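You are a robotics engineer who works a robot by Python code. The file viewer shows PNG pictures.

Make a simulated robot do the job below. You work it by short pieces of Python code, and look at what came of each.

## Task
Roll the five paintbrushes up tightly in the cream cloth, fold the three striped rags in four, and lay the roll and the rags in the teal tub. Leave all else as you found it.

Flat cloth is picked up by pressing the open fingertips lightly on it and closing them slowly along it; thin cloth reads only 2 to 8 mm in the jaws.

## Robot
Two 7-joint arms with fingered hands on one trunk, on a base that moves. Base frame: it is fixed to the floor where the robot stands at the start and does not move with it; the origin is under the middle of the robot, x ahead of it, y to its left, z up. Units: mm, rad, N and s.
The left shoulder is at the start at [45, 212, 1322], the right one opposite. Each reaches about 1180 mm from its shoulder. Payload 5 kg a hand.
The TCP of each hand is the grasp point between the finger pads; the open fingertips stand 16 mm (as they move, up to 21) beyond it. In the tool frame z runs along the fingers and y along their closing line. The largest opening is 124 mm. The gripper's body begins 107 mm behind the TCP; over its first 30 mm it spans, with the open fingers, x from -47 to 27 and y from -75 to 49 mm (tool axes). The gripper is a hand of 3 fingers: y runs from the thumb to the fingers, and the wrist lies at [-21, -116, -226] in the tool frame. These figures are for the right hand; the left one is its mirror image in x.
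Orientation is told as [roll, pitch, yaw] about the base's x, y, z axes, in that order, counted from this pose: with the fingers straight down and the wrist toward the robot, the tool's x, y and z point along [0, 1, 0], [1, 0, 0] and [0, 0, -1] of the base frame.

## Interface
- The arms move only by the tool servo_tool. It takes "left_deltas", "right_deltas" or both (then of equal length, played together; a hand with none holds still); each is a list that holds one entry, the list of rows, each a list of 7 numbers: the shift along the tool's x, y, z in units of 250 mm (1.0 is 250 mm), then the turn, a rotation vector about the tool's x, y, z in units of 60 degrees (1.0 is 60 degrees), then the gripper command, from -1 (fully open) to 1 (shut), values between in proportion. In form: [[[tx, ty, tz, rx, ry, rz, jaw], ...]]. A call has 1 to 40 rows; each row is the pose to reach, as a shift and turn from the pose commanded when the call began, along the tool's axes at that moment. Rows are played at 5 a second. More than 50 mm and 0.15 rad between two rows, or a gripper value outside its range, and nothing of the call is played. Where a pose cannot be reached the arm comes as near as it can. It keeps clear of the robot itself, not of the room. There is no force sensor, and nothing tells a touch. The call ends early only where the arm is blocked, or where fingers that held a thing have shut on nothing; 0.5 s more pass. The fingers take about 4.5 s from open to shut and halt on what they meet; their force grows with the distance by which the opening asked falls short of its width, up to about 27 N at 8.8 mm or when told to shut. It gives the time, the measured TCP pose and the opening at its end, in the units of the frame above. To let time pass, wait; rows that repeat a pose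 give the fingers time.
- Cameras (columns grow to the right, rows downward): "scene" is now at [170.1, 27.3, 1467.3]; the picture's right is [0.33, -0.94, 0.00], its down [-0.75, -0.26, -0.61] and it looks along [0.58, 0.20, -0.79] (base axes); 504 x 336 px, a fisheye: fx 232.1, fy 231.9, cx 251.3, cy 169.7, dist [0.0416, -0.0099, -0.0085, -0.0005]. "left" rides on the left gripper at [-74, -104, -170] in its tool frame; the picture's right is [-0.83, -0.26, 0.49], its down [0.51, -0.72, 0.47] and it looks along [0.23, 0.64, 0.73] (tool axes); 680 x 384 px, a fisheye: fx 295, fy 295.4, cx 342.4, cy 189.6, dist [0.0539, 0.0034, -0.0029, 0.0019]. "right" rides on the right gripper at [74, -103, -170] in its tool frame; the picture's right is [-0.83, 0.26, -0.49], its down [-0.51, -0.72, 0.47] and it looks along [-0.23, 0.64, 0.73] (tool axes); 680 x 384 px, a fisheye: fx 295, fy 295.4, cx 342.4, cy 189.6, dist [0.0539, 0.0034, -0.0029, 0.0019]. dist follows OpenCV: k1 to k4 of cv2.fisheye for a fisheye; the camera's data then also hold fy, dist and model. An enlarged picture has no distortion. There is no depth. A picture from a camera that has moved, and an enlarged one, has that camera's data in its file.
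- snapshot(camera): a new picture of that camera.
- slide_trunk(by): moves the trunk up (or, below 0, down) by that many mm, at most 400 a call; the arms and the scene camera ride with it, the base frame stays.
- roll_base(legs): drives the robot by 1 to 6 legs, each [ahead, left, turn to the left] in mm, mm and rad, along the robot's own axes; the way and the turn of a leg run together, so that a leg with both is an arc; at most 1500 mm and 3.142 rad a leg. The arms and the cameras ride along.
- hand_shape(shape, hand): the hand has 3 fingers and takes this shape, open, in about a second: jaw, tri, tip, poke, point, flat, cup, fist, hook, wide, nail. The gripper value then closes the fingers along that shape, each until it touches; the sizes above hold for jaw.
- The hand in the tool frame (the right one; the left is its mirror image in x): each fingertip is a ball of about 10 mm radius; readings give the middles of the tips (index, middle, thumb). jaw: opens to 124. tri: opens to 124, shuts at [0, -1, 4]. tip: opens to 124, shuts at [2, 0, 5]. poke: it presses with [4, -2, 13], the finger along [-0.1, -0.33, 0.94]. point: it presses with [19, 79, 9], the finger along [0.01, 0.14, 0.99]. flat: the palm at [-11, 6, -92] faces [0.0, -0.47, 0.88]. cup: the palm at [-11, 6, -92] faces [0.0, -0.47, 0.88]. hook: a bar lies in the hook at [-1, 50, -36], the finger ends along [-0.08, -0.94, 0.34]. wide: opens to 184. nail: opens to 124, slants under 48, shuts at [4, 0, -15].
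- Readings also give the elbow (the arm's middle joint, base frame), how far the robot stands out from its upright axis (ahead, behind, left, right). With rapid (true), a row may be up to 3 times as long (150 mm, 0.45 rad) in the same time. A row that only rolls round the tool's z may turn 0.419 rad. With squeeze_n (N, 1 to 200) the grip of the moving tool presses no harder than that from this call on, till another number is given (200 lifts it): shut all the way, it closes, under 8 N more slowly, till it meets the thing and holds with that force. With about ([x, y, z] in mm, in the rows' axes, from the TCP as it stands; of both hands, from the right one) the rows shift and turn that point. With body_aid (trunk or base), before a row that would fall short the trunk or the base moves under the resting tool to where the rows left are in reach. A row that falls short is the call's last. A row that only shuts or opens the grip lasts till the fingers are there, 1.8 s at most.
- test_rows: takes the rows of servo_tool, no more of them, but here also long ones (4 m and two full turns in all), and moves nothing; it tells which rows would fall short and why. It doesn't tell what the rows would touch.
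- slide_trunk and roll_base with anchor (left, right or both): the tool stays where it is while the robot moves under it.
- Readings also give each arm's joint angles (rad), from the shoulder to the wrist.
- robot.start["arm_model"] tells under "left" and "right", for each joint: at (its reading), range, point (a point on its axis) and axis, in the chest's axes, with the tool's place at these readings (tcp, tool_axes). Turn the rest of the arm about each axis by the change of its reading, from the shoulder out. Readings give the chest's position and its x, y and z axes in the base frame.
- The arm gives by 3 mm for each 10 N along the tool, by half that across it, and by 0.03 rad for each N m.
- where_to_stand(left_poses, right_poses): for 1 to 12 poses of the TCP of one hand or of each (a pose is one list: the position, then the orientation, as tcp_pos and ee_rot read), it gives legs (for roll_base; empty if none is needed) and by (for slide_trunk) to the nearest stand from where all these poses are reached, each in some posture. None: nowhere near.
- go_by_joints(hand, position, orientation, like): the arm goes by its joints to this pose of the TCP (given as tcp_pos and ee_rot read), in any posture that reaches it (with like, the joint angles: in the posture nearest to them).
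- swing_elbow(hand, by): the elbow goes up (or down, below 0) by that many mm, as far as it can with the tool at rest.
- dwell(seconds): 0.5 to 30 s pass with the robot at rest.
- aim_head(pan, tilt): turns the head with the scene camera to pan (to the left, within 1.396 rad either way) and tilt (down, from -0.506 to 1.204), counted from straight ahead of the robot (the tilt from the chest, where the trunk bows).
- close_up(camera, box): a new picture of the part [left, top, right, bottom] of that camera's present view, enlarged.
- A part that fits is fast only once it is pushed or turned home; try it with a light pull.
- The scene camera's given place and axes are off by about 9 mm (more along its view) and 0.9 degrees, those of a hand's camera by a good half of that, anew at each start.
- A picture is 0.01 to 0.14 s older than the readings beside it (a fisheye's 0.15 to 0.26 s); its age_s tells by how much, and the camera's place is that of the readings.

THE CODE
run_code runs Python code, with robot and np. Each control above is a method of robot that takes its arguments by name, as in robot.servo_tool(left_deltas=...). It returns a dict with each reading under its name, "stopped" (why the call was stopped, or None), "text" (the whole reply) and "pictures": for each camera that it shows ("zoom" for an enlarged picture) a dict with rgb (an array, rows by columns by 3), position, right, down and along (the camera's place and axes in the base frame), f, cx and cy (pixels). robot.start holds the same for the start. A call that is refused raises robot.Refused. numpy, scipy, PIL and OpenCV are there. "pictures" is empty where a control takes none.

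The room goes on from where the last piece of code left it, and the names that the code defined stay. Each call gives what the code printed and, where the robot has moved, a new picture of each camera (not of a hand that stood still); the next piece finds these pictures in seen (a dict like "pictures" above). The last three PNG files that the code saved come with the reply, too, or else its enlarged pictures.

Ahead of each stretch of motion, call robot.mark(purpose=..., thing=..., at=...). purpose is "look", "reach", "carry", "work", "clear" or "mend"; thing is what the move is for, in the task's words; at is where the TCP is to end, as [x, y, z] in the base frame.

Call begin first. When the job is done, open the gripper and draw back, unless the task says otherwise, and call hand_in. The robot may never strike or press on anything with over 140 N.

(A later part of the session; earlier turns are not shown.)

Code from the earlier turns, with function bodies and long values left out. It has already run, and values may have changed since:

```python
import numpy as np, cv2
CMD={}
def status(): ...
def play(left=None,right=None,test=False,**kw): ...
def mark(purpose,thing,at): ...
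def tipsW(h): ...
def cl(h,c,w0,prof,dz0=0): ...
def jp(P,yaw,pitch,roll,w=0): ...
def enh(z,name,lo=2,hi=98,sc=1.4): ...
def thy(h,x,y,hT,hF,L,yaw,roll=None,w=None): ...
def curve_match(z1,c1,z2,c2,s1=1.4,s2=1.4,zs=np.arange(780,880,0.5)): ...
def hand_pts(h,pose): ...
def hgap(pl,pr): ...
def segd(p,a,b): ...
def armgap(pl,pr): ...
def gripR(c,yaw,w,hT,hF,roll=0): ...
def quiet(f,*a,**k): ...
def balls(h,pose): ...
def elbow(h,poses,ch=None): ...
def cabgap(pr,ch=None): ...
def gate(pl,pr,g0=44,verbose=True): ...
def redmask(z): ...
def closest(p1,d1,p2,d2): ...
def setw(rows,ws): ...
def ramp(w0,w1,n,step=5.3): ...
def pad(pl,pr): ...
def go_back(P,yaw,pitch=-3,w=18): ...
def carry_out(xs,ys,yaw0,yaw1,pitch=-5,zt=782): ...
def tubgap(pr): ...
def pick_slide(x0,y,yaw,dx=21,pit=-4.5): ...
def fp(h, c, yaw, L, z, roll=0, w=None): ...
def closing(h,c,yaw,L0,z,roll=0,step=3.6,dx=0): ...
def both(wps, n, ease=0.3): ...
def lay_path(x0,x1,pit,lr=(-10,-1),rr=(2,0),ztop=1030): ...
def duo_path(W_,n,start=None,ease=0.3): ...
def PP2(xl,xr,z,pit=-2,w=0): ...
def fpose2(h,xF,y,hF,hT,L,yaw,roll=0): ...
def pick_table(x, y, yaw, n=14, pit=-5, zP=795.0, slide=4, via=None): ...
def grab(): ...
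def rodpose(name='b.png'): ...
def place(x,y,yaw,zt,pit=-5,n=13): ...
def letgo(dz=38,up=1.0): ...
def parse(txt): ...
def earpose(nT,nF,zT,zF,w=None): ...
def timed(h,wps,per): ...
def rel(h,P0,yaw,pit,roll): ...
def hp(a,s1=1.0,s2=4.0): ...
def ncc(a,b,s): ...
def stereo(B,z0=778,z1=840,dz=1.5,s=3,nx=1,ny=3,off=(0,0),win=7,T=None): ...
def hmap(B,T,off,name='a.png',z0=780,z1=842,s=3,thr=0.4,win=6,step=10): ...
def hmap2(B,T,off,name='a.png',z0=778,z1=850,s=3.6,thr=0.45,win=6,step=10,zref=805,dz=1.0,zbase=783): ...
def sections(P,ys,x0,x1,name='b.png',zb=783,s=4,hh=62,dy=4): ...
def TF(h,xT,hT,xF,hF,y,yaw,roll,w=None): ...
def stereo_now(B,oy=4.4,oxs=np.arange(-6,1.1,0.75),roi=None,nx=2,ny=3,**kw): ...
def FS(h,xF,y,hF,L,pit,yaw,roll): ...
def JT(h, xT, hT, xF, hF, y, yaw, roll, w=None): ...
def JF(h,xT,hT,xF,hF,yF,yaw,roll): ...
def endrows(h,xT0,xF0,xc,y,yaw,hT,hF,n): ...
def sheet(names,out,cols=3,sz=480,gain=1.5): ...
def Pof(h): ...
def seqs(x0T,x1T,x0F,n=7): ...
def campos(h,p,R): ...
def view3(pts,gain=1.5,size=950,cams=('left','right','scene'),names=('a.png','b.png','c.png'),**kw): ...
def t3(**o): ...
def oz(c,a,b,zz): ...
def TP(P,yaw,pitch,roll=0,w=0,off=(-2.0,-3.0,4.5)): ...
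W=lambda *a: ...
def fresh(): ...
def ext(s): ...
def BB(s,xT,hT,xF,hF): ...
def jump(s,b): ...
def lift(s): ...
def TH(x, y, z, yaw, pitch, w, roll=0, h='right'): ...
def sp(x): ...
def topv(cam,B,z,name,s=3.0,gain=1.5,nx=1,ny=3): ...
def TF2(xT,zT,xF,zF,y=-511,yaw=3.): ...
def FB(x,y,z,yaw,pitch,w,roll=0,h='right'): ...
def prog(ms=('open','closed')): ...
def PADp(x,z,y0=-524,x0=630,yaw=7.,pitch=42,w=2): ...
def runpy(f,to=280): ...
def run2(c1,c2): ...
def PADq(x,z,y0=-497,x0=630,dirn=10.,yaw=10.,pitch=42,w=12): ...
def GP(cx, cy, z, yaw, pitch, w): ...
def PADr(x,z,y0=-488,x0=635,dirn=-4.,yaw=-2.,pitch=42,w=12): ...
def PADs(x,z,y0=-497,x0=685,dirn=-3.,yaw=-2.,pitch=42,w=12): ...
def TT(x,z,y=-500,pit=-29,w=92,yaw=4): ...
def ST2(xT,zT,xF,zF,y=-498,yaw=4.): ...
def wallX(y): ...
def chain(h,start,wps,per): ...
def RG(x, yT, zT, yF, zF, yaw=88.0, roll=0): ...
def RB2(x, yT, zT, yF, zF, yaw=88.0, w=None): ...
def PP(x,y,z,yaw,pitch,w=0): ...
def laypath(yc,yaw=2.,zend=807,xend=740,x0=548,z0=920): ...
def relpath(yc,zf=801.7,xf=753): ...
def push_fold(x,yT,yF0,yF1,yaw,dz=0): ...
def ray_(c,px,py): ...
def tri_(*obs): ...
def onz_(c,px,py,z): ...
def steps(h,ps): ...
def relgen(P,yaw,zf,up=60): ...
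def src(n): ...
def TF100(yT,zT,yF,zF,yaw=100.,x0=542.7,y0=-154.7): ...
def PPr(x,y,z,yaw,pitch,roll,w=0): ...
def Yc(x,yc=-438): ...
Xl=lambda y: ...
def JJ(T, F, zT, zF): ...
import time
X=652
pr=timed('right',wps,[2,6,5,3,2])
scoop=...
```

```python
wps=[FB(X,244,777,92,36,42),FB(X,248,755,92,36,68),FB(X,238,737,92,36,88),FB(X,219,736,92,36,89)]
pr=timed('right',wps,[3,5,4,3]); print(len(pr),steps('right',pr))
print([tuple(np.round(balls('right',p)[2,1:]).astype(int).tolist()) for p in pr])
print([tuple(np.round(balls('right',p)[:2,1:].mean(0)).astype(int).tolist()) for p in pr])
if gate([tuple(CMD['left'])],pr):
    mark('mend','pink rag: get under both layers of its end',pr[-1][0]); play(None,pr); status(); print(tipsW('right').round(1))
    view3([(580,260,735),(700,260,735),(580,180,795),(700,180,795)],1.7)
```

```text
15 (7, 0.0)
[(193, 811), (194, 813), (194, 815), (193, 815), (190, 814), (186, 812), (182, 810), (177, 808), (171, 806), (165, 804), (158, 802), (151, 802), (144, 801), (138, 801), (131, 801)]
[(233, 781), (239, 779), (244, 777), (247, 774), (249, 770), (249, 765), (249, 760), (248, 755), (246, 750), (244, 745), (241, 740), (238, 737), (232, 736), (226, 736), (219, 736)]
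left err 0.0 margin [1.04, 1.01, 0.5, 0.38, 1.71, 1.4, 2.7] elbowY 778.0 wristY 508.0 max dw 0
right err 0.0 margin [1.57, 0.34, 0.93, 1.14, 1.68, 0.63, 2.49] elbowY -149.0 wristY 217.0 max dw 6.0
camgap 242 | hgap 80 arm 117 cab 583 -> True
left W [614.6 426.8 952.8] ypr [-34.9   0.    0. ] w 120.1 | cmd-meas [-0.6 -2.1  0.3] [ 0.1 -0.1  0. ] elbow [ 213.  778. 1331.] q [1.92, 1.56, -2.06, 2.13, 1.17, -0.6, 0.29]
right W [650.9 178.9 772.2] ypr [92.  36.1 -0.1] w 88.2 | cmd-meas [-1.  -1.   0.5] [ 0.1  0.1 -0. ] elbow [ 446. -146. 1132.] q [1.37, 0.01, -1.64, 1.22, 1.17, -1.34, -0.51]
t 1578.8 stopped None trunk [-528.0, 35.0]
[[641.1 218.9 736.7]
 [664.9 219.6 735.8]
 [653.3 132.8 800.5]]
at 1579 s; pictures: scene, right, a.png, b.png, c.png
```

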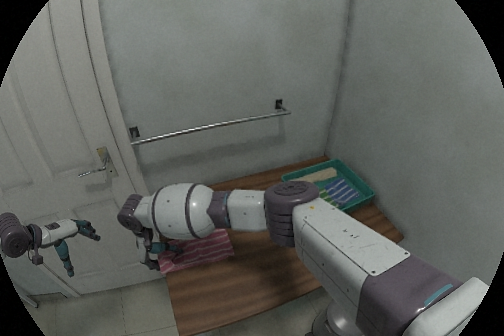

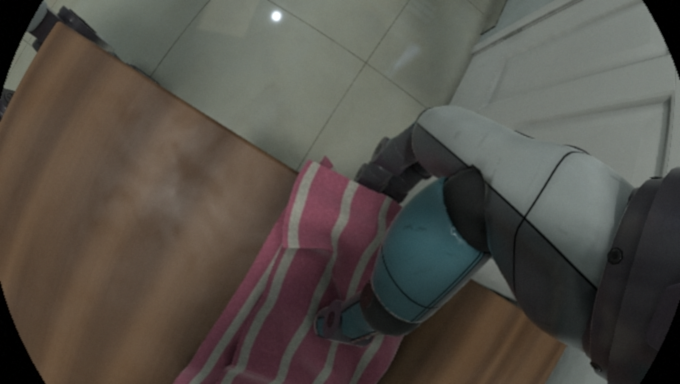

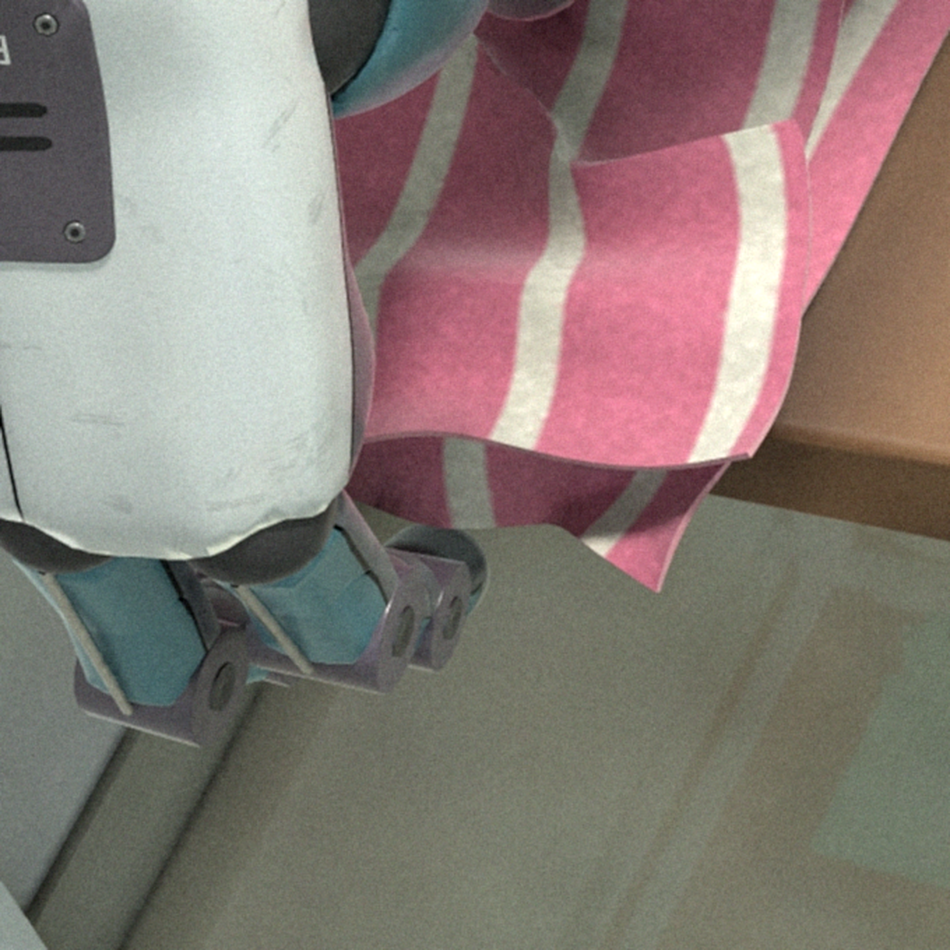

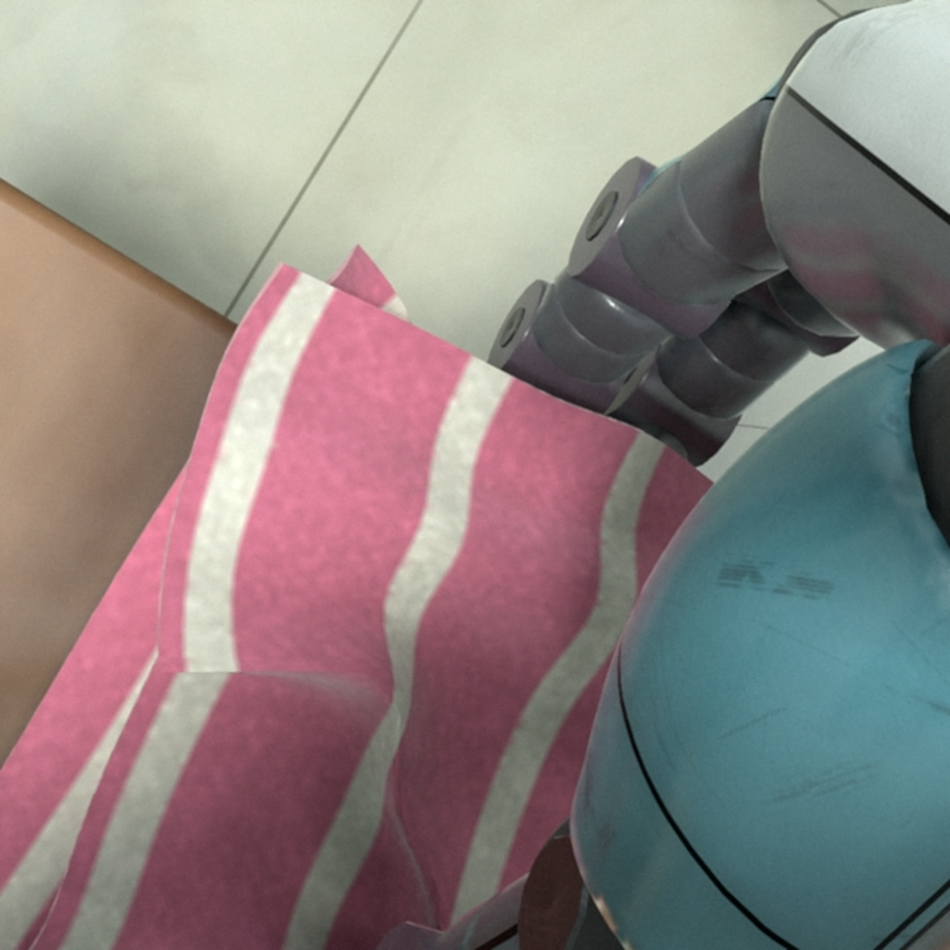

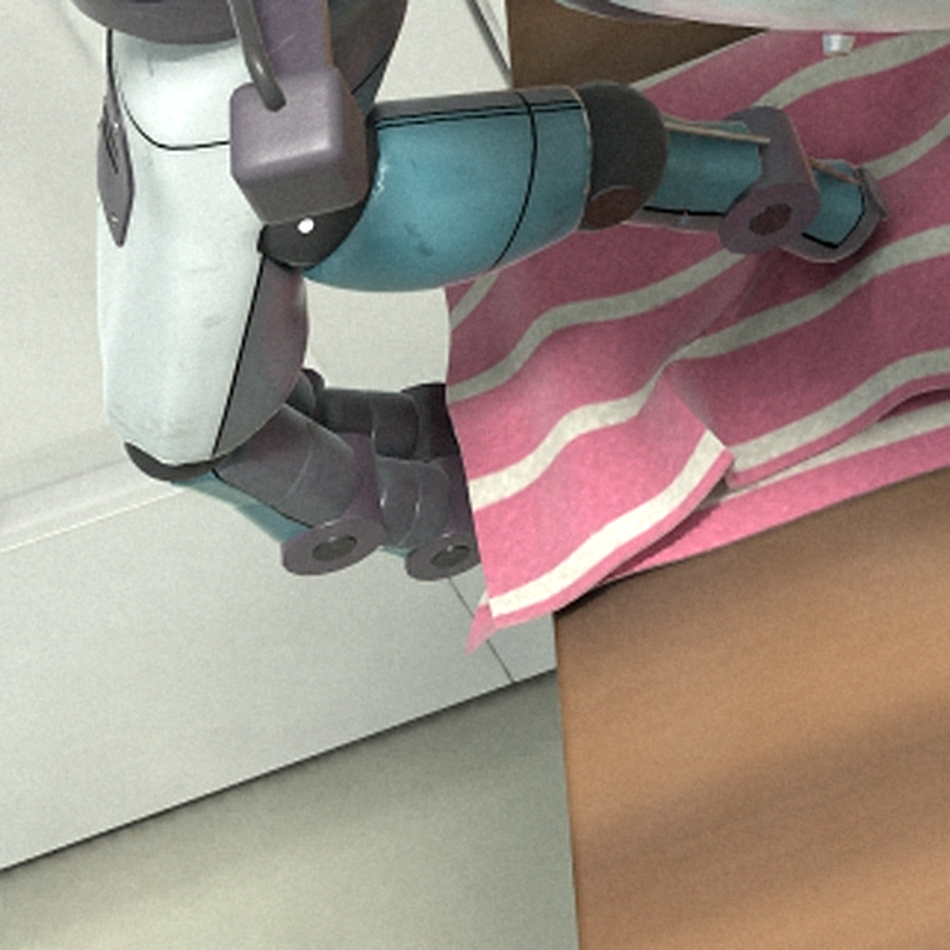

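```python
def SC(y,z,zt=797,pitch=36,X=652):
    ws=np.linspace(0,120,241); zz=[balls('right',FB(X,y,z,92,pitch,w))[2,2] for w in ws]
    return FB(X,y,z,92,pitch,float(np.interp(zt,zz,ws)))
path=[(218,737),(218,740),(219,743),(220,746),(222,749),(224,752),(226,755),(228,758),(230,761),(231,764),(232,767),(232,770),(232,773),(231,776)]
pr=[SC(y,z,zt) for (y,z),zt in zip(path,[799,798.5,798,797.5]+[797]*10)]
print([(tuple(np.round(balls('right',p)[2,1:]).astype(int).tolist()),round(p[2])) for p in pr])
mark('reach','pink rag: take both layers of its end',pr[-1][0]); play(None,pr); status(); print(tipsW('right').round(1))
view3([(580,260,735),(700,260,735),(580,180,795),(700,180,795)],1.7)
```

```text
[((134, 799), 83), ((139, 799), 77), ((145, 798), 71), ((151, 798), 65), ((158, 797), 60), ((164, 797), 54), ((170, 797), 49), ((176, 797), 44), ((182, 797), 39), ((187, 797), 34), ((192, 797), 29), ((196, 797), 24), ((201, 797), 19), ((204, 797), 14)]
left W [614.6 426.9 952.7] ypr [-34.9   0.    0. ] w 120.1 | cmd-meas [-0.5 -2.2  0.4] [ 0.1 -0.1  0. ] elbow [ 213.  778. 1331.] q [1.92, 1.56, -2.06, 2.13, 1.17, -0.6, 0.29]
right W [649.7 220.9 789. ] ypr [92.  36.1 -0.1] w 16.1 | cmd-meas [-0.9 -0.9  1. ] [ 0.1  0.1 -0. ] elbow [ 449. -111. 1137.] q [1.38, -0.07, -1.63, 1.17, 1.17, -1.37, -0.49]
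t 1582.0 stopped None trunk [-528.0, 35.0]
[[641.9 228.4 777.8]
 [664.4 231.4 776.2]
 [649.1 205.8 796.9]]
at 1583 s; pictures: scene, right, a.png, b.png, c.png
```

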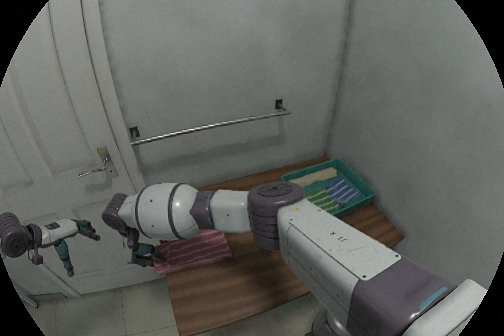

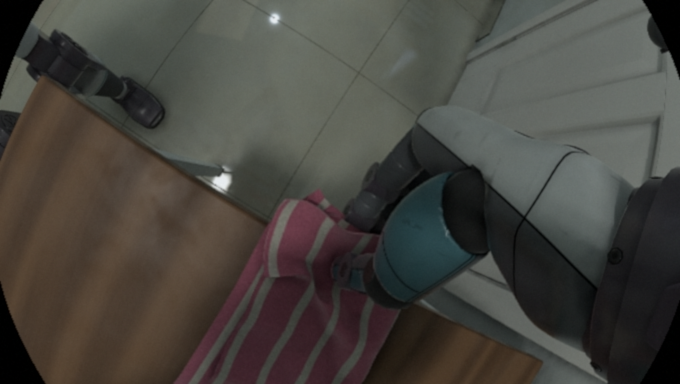

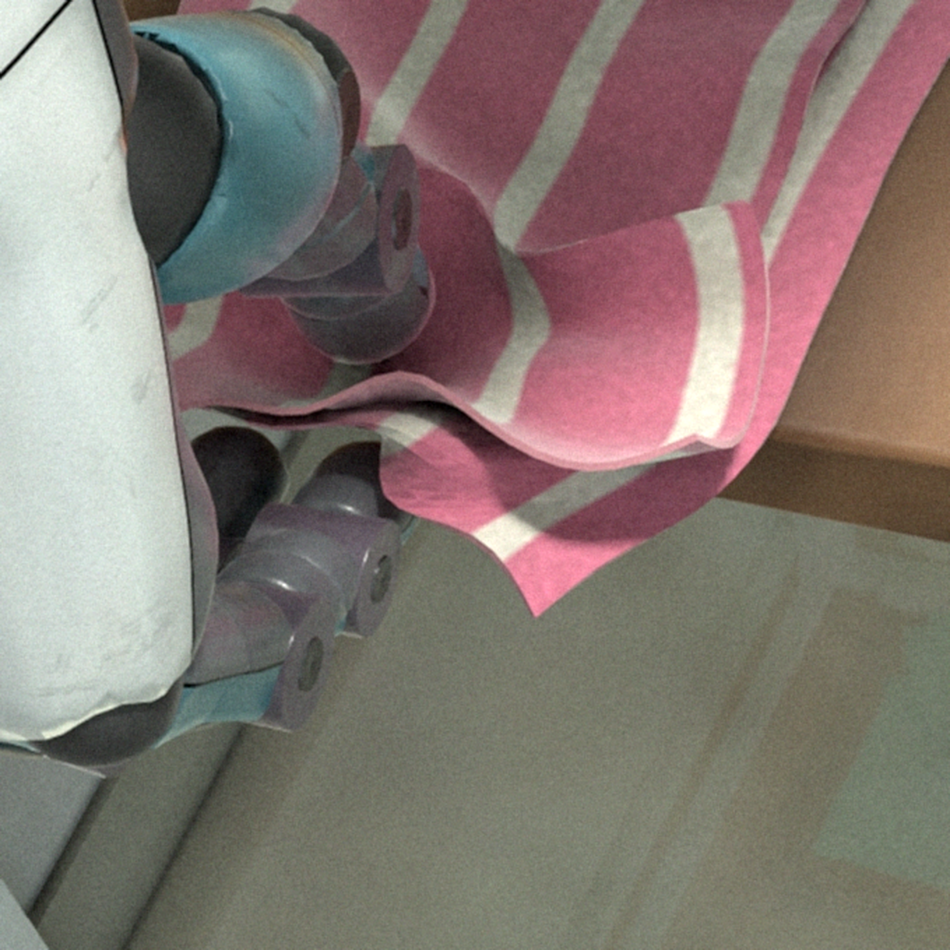

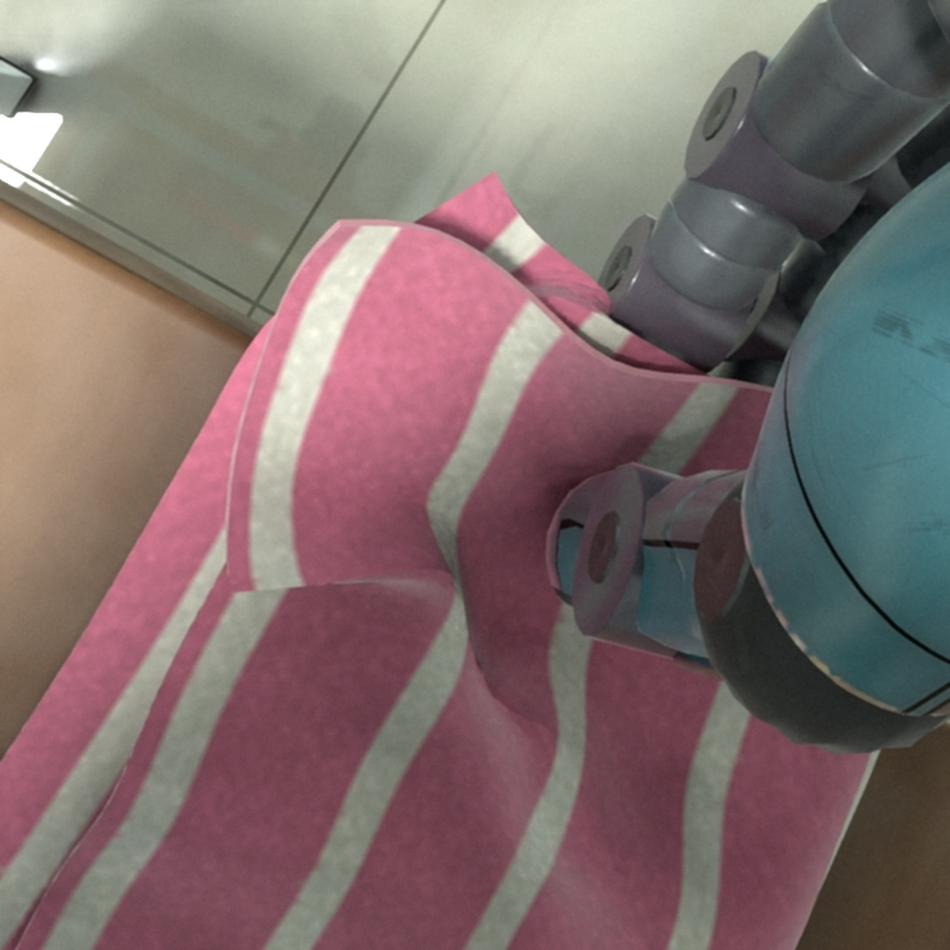

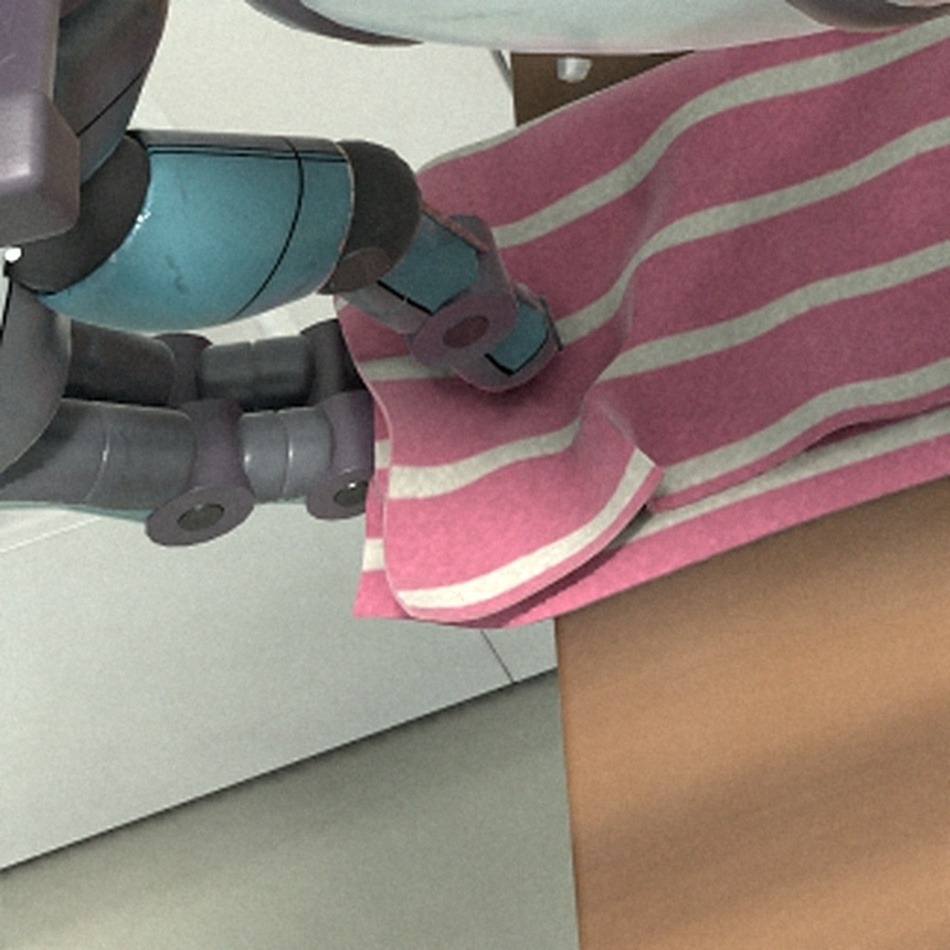

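```python
pc=[TH(649,207,796.5,92,36,9),TH(649,209.5,796,92,36,4),TH(649,210,796,92,36,0),TH(649,210,796,92,36,0)]
mark('reach','pink rag: take both layers of its end',pc[-1][0]); play(None,pc,squeeze_n=15); status(); print(tipsW('right').round(1))
view3([(580,260,735),(700,260,735),(580,180,795),(700,180,795)],1.7)
```

```text
left W [614.6 426.9 952.7] ypr [-34.9   0.    0. ] w 120.1 | cmd-meas [-0.5 -2.2  0.4] [ 0.1 -0.1  0. ] elbow [ 213.  778. 1331.] q [1.92, 1.56, -2.06, 2.13, 1.17, -0.6, 0.29]
right W [648.8 221.2 792.3] ypr [92.  36.1 -0.1] w 5.0 | cmd-meas [-0.2 -0.7  0.3] [ 0.1  0.1 -0. ] elbow [ 450. -112. 1138.] q [1.38, -0.06, -1.62, 1.18, 1.17, -1.37, -0.49]
t 1584.2 stopped None trunk [-528.0, 35.0]
[[641.  224.9 783.7]
 [664.2 224.3 785.6]
 [649.4 212.1 796.2]]
at 1584 s; pictures: scene, right, a.png, b.png, c.png
```

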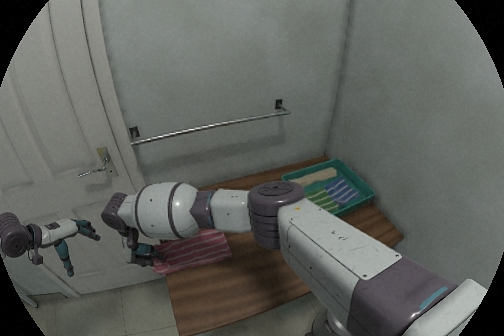

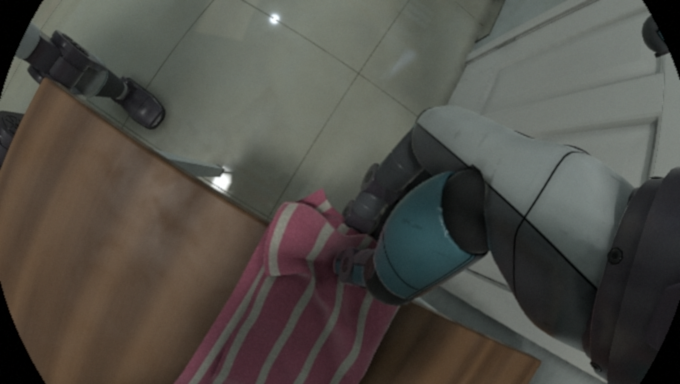

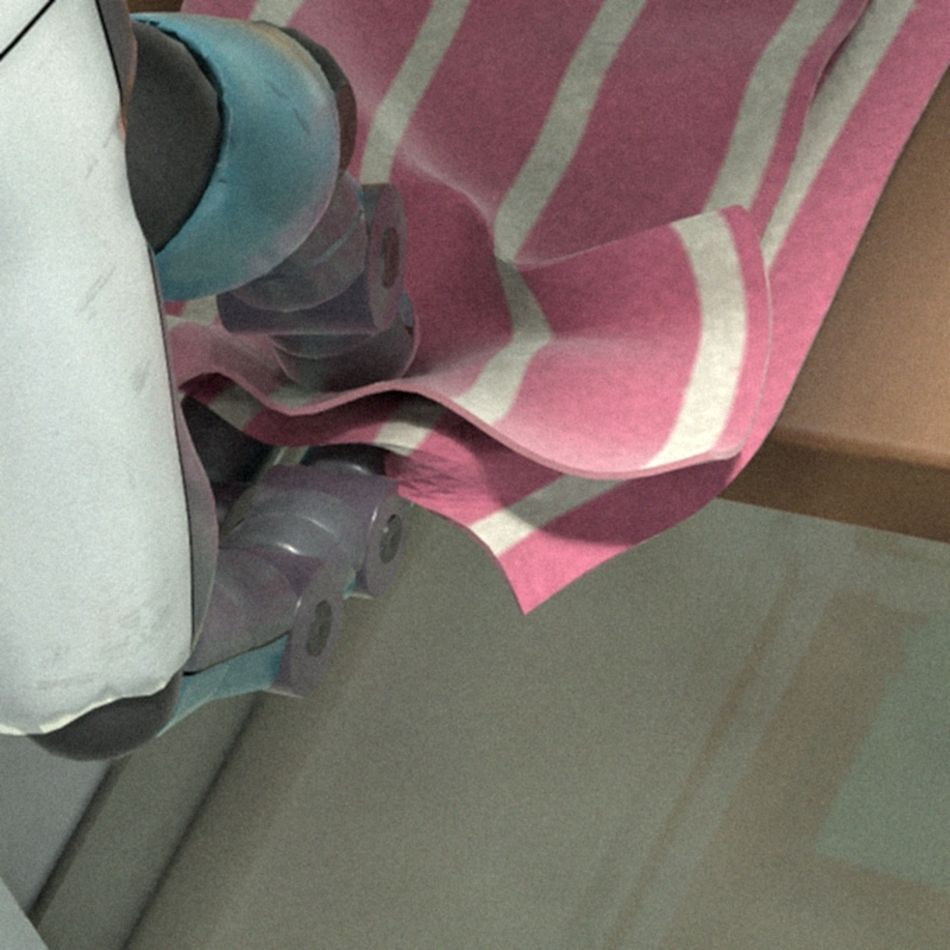

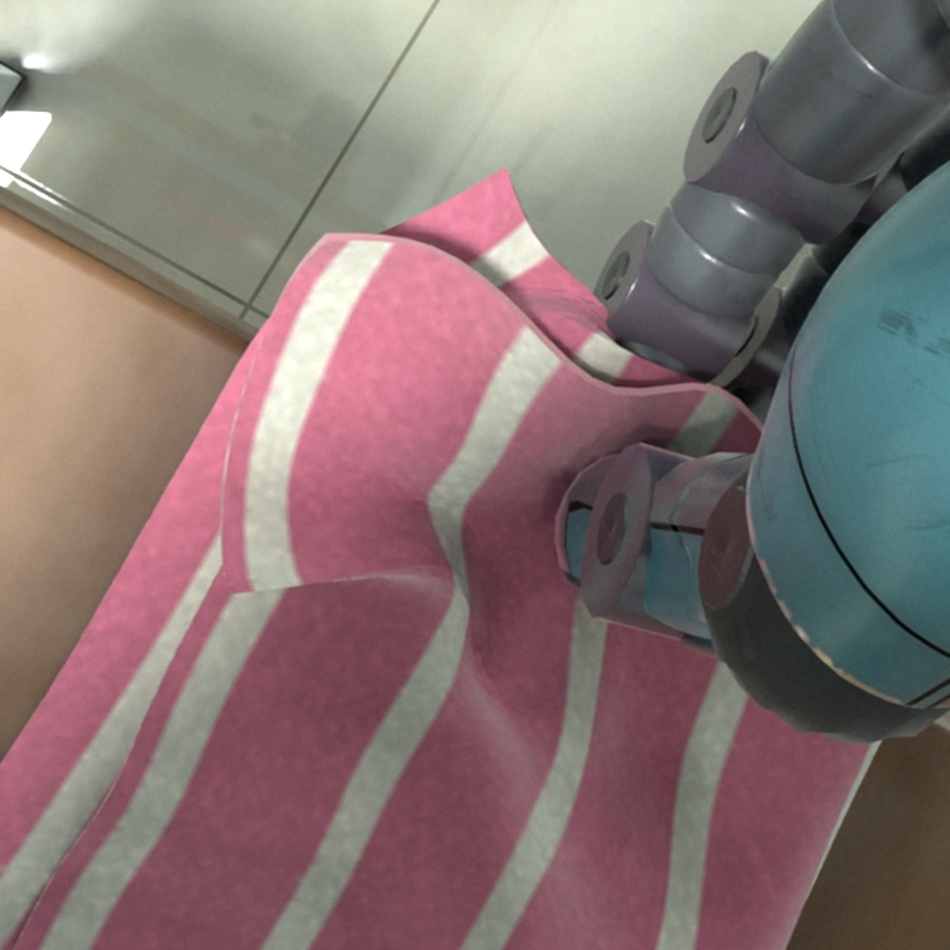

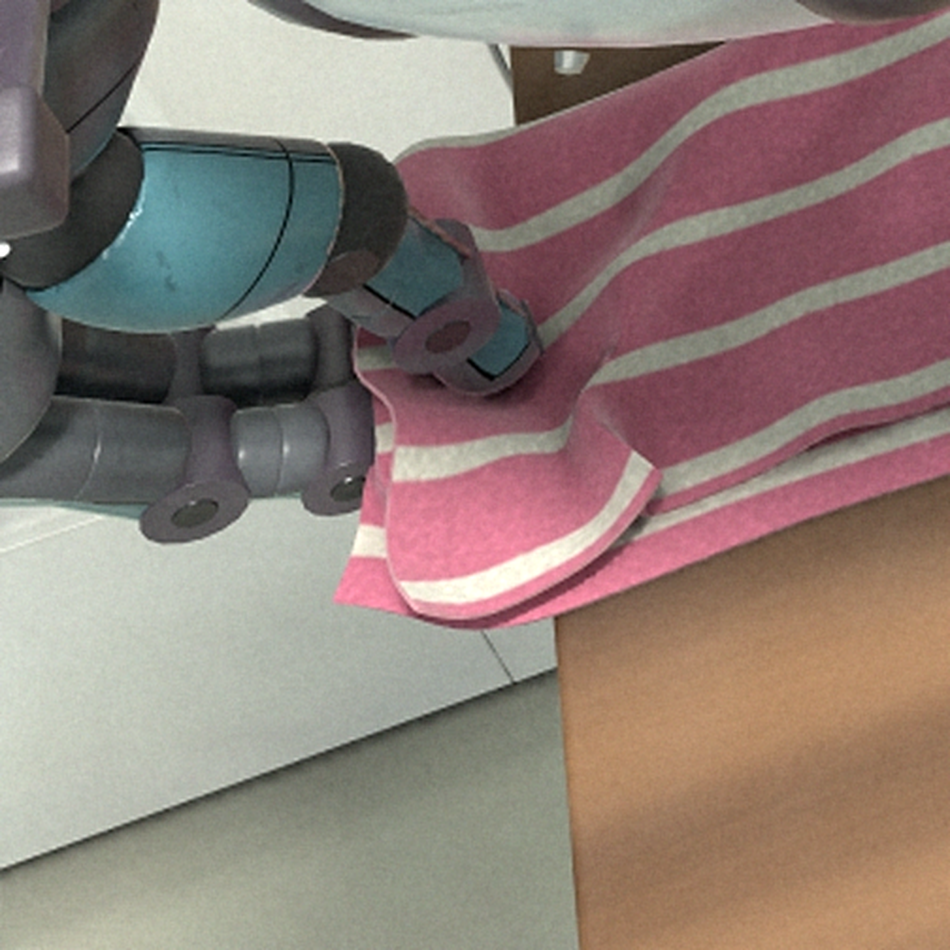

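```python
wps=[PP(649,221,806,92,33),PP(648,198,872,91,20),PP(645,125,965,88,8),PP(640,20,1040,85,1),PP(632,-110,1085,80,-2)]
pr=timed('right',wps,[2,4,5,5,6]); print(len(pr),steps('right',pr))
lay=timed('right',[PP(634,-50,1035,86,4),PP(638,60,975,90,9),PP(642,160,920,92,13),PP(645,250,885,92,14)],[4,4,4,4])
print(gate([tuple(CMD['left'])],lay[6:]))
if gate([tuple(CMD['left'])],pr):
    mark('mend','pink rag: hang the strip so that its layers square up',pr[-1][0]); play(None,pr); status(); time.sleep(1.0)
    view3([(540,-110,1100),(740,-110,1100),(540,-110,790),(740,-110,790)],1.4)
```

```text
22 (26, 0.063)
left err 0.0 margin [1.04, 1.01, 0.5, 0.38, 1.71, 1.4, 2.7] elbowY 778.0 wristY 508.0 max dw 0
right err 0.1 margin [1.54, 0.5, 1.11, 0.77, 1.28, 0.73, 2.35] elbowY -401.0 wristY -73.0 max dw 0.0
camgap 253 | hgap 59 arm 204 cab 519 -> True
True
left err 0.0 margin [1.04, 1.01, 0.5, 0.38, 1.71, 1.4, 2.7] elbowY 778.0 wristY 508.0 max dw 0
right err 0.2 margin [1.56, 0.35, 0.96, 0.71, 1.11, 0.64, 2.29] elbowY -483.0 wristY -236.0 max dw 0.0
camgap 244 | hgap 87 arm 123 cab 472 -> True
left W [614.7 427.2 952.3] ypr [-34.9   0.    0. ] w 120.1 | cmd-meas [-0.7 -2.5  0.8] [ 0.1 -0.1  0. ] elbow [ 214.  778. 1332.] q [1.92, 1.56, -2.07, 2.13, 1.17, -0.6, 0.29]
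right W [ 632.9 -108.8 1089.2] ypr [80.  -2.1 -0.2] w 1.1 | cmd-meas [-0.9 -1.3  0.2] [-0.1  0.2  0. ] elbow [ 278. -484. 1213.] q [1.39, 0.82, -1.05, 1.8, 1.76, -1.28, -0.71]
t 1589.3 stopped None trunk [-528.0, 35.0]
at 1592 s; pictures: scene, right, a.png, b.png, c.png
```

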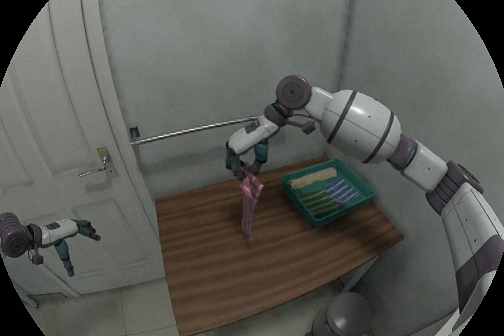

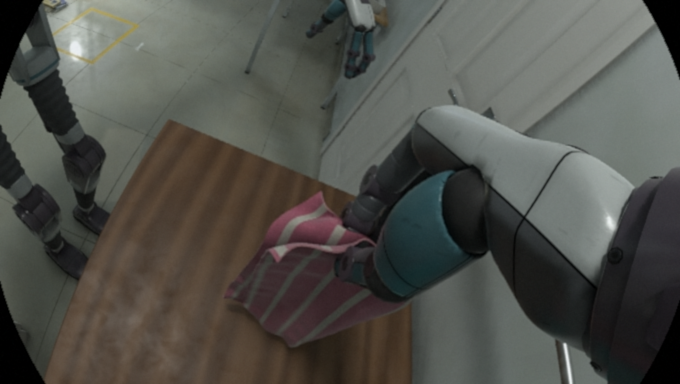

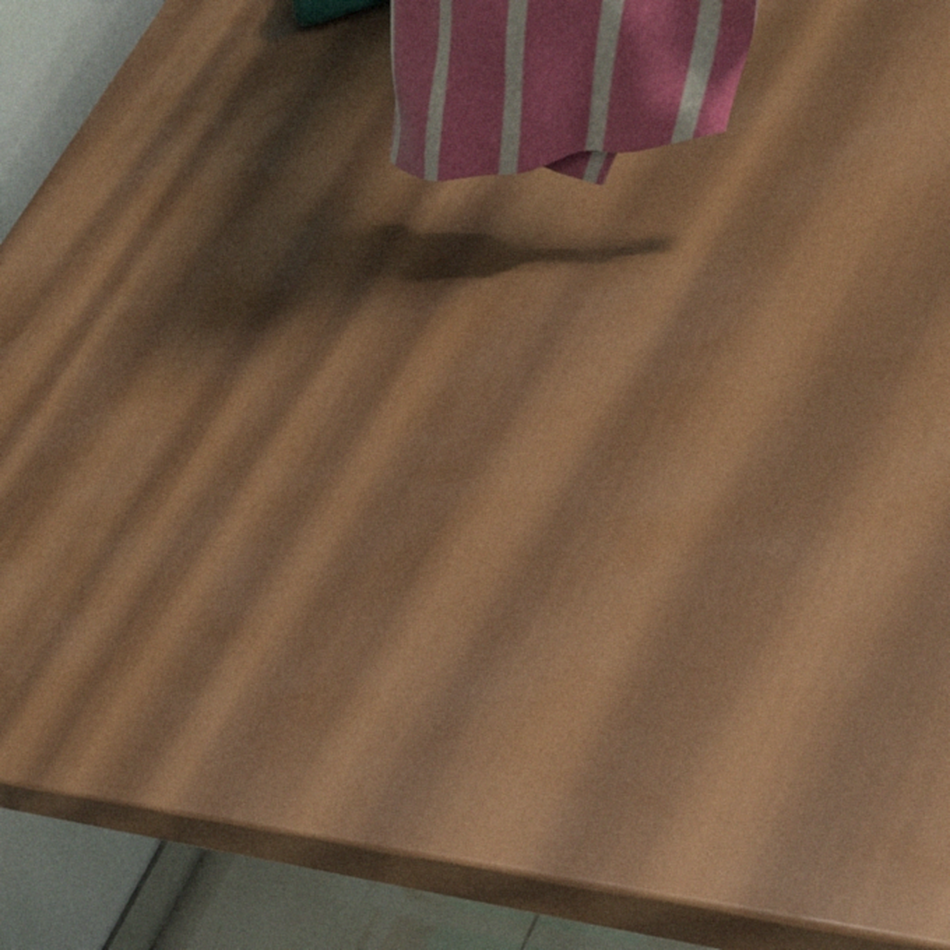

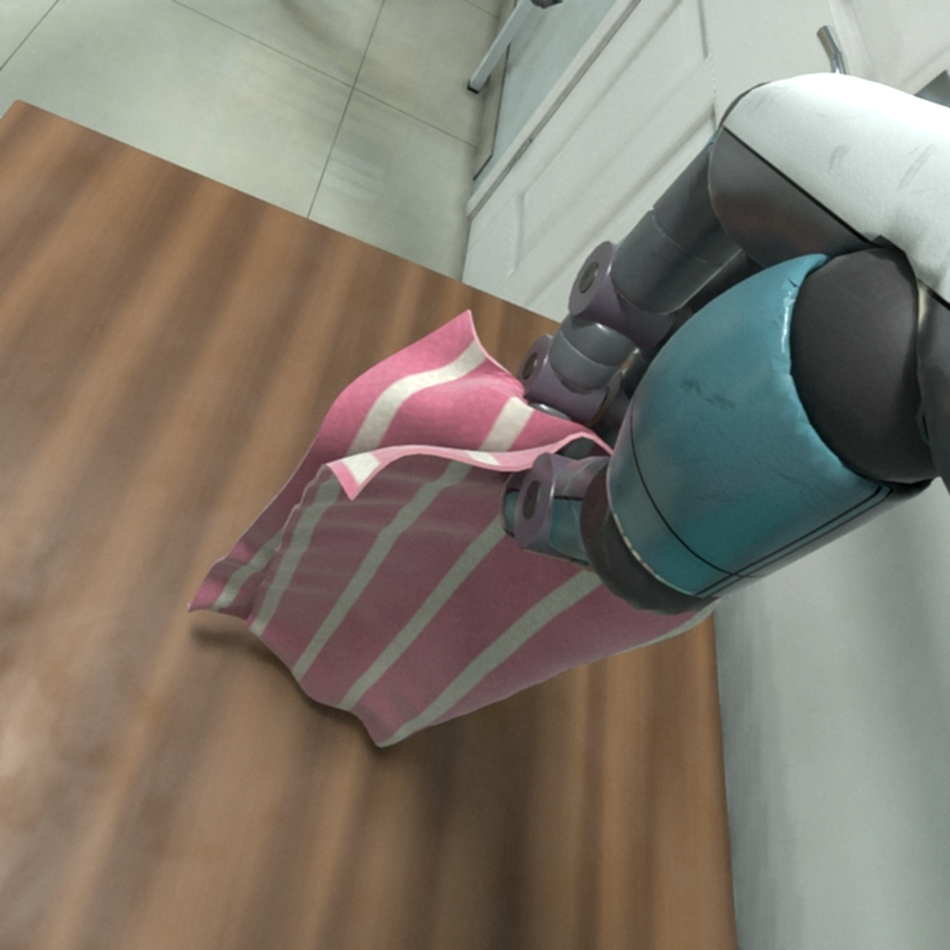

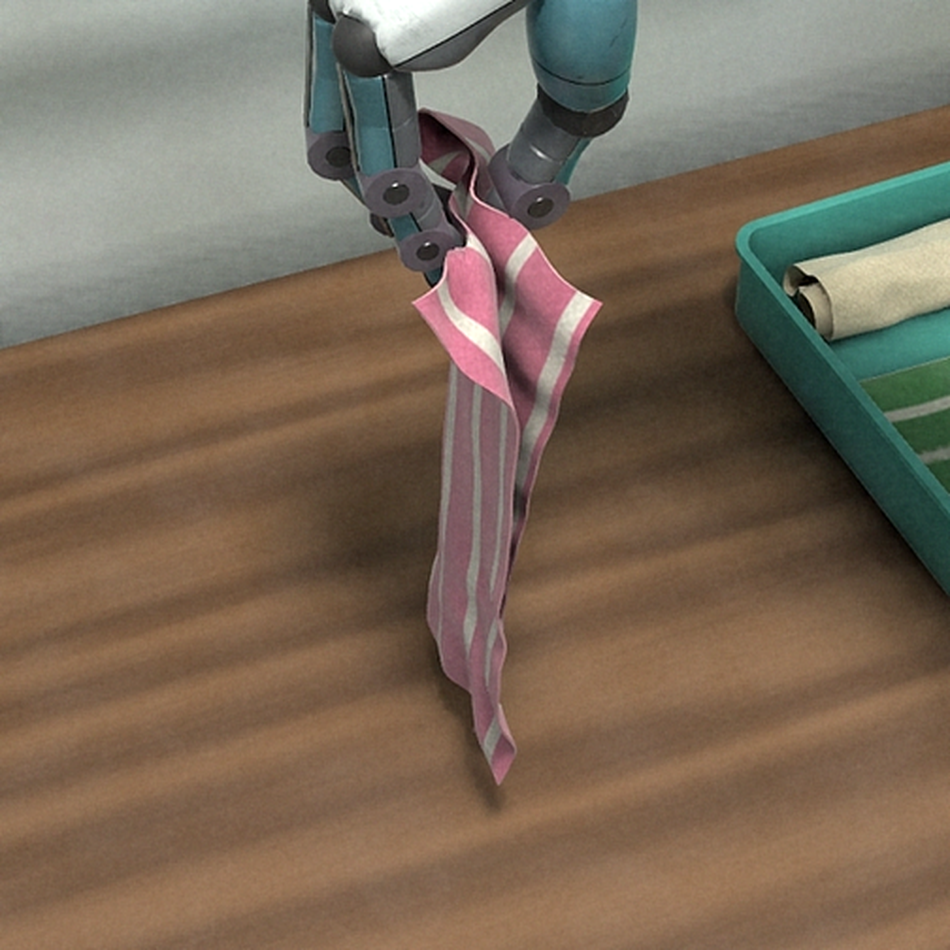

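```python
print('bottom corner',tri_(('left',727,130),('right',188,611),('scene',500,785)))
print('top corner',tri_(('left',603,183),('right',248,627)))
print('crease',tri_(('left',393,163),('right',381,747)))
print('up bottom',tri_(('right',469,310),('scene',413,302)))
print('up top',tri_(('right',353,499),('scene',602,303)))
view3([(540,-130,900),(720,-130,900),(540,-130,780),(720,-130,780)],1.6)
```

```text
bottom corner (array([580.1, -99. , 817.2]), [1.0, 0.9, 1.7])
top corner (array([614.9, -96.6, 807.6]), [1.5, 1.5])
crease (array([ 704. , -139.1,  806.9]), [4.3, 4.3])
up bottom (array([ 596.2,  -74.1, 1097.2]), [0.3, 0.3])
up top (array([ 577.7, -134. , 1093.5]), [0.8, 0.8])
at 1592 s; pictures: a.png, b.png, c.png
```

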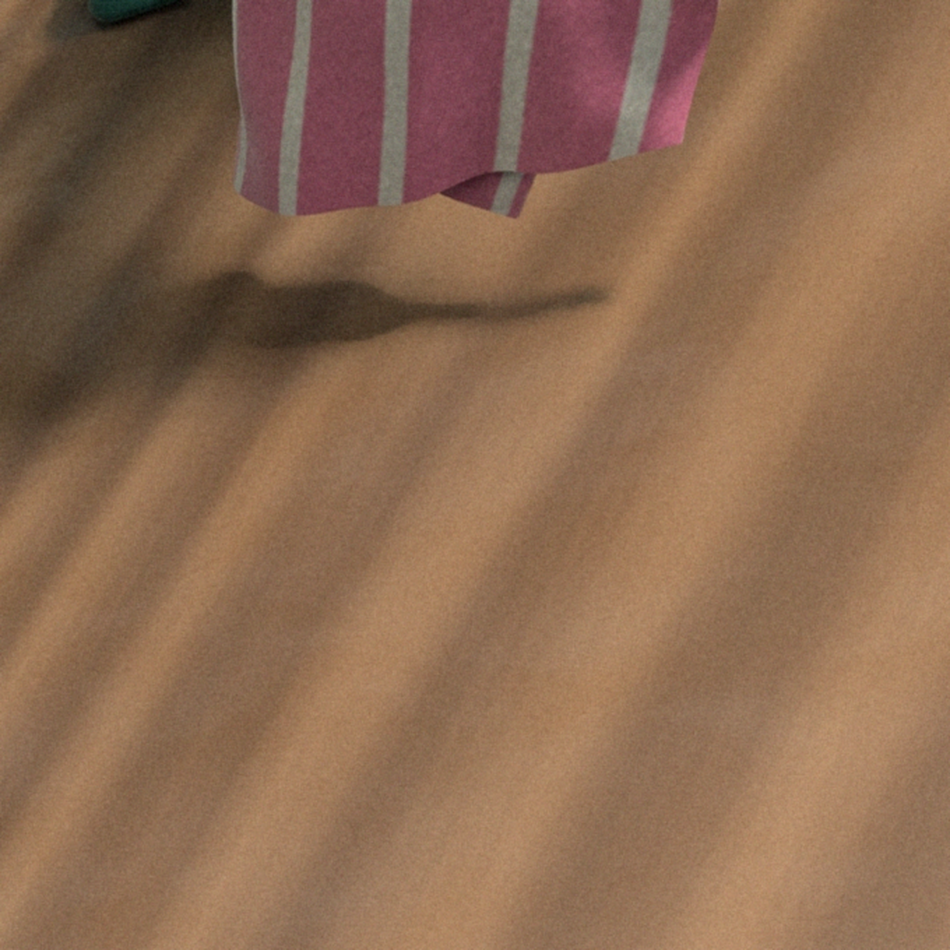

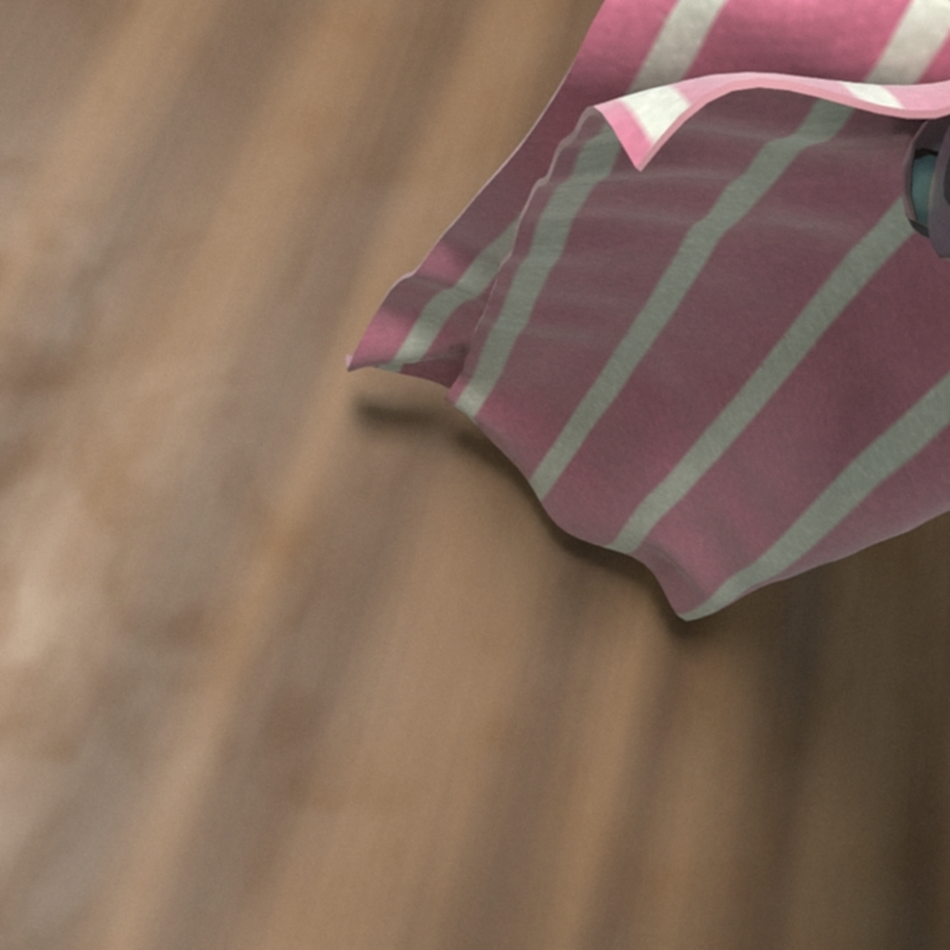

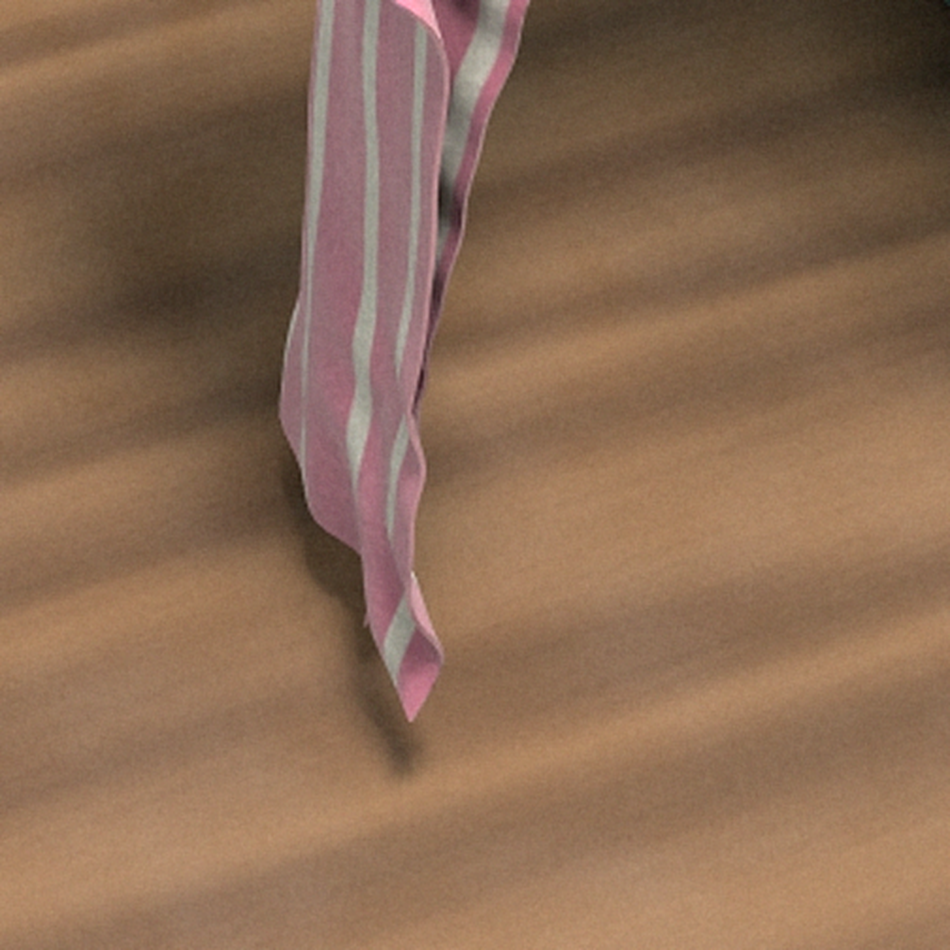

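```python
wps=[PP(633,-50,1063,85,1),PP(635,30,1033,89,5),PP(637,110,987,91,9),PP(639,190,932,92,12),PP(640,262,880,92,14)]
pr=timed('right',wps,[4,4,4,4,5]); print(len(pr),steps('right',pr))
if gate([tuple(CMD['left'])],pr):
    mark('work','pink rag: lay its first half flat for the second fold',pr[-1][0]); play(None,pr); status()
    topv('scene',(540,780,-60,290),784,'a.png',s=3.0)
    view3([(560,230,781),(730,230,781),(560,0,781),(730,0,781)],1.4,cams=('left','right'),names=('b.png','c.png'))
```

```text
21 (25, 0.026)
left err 0.0 margin [1.05, 1.01, 0.5, 0.38, 1.71, 1.4, 2.7] elbowY 778.0 wristY 508.0 max dw 0
right err 0.3 margin [1.54, 0.48, 1.13, 0.71, 1.12, 0.69, 2.29] elbowY -476.0 wristY -219.0 max dw 0.0
camgap 241 | hgap 50 arm 190 cab 478 -> True
left W [614.6 427.1 952.7] ypr [-34.9   0.    0. ] w 120.1 | cmd-meas [-0.6 -2.4  0.4] [ 0.1 -0.1  0. ] elbow [ 214.  778. 1332.] q [1.92, 1.56, -2.06, 2.13, 1.17, -0.6, 0.29]
right W [640.6 264.7 883.1] ypr [91.9 14.1 -0.3] w 1.1 | cmd-meas [-0.6 -1.7  1.2] [0.1 0.3 0. ] elbow [ 444. -178. 1140.] q [1.38, 0.07, -1.44, 1.41, 1.3, -1.23, -0.51]
t 1596.9 stopped None trunk [-528.0, 35.0]
at 1597 s; pictures: scene, right, a.png, b.png, c.png
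```

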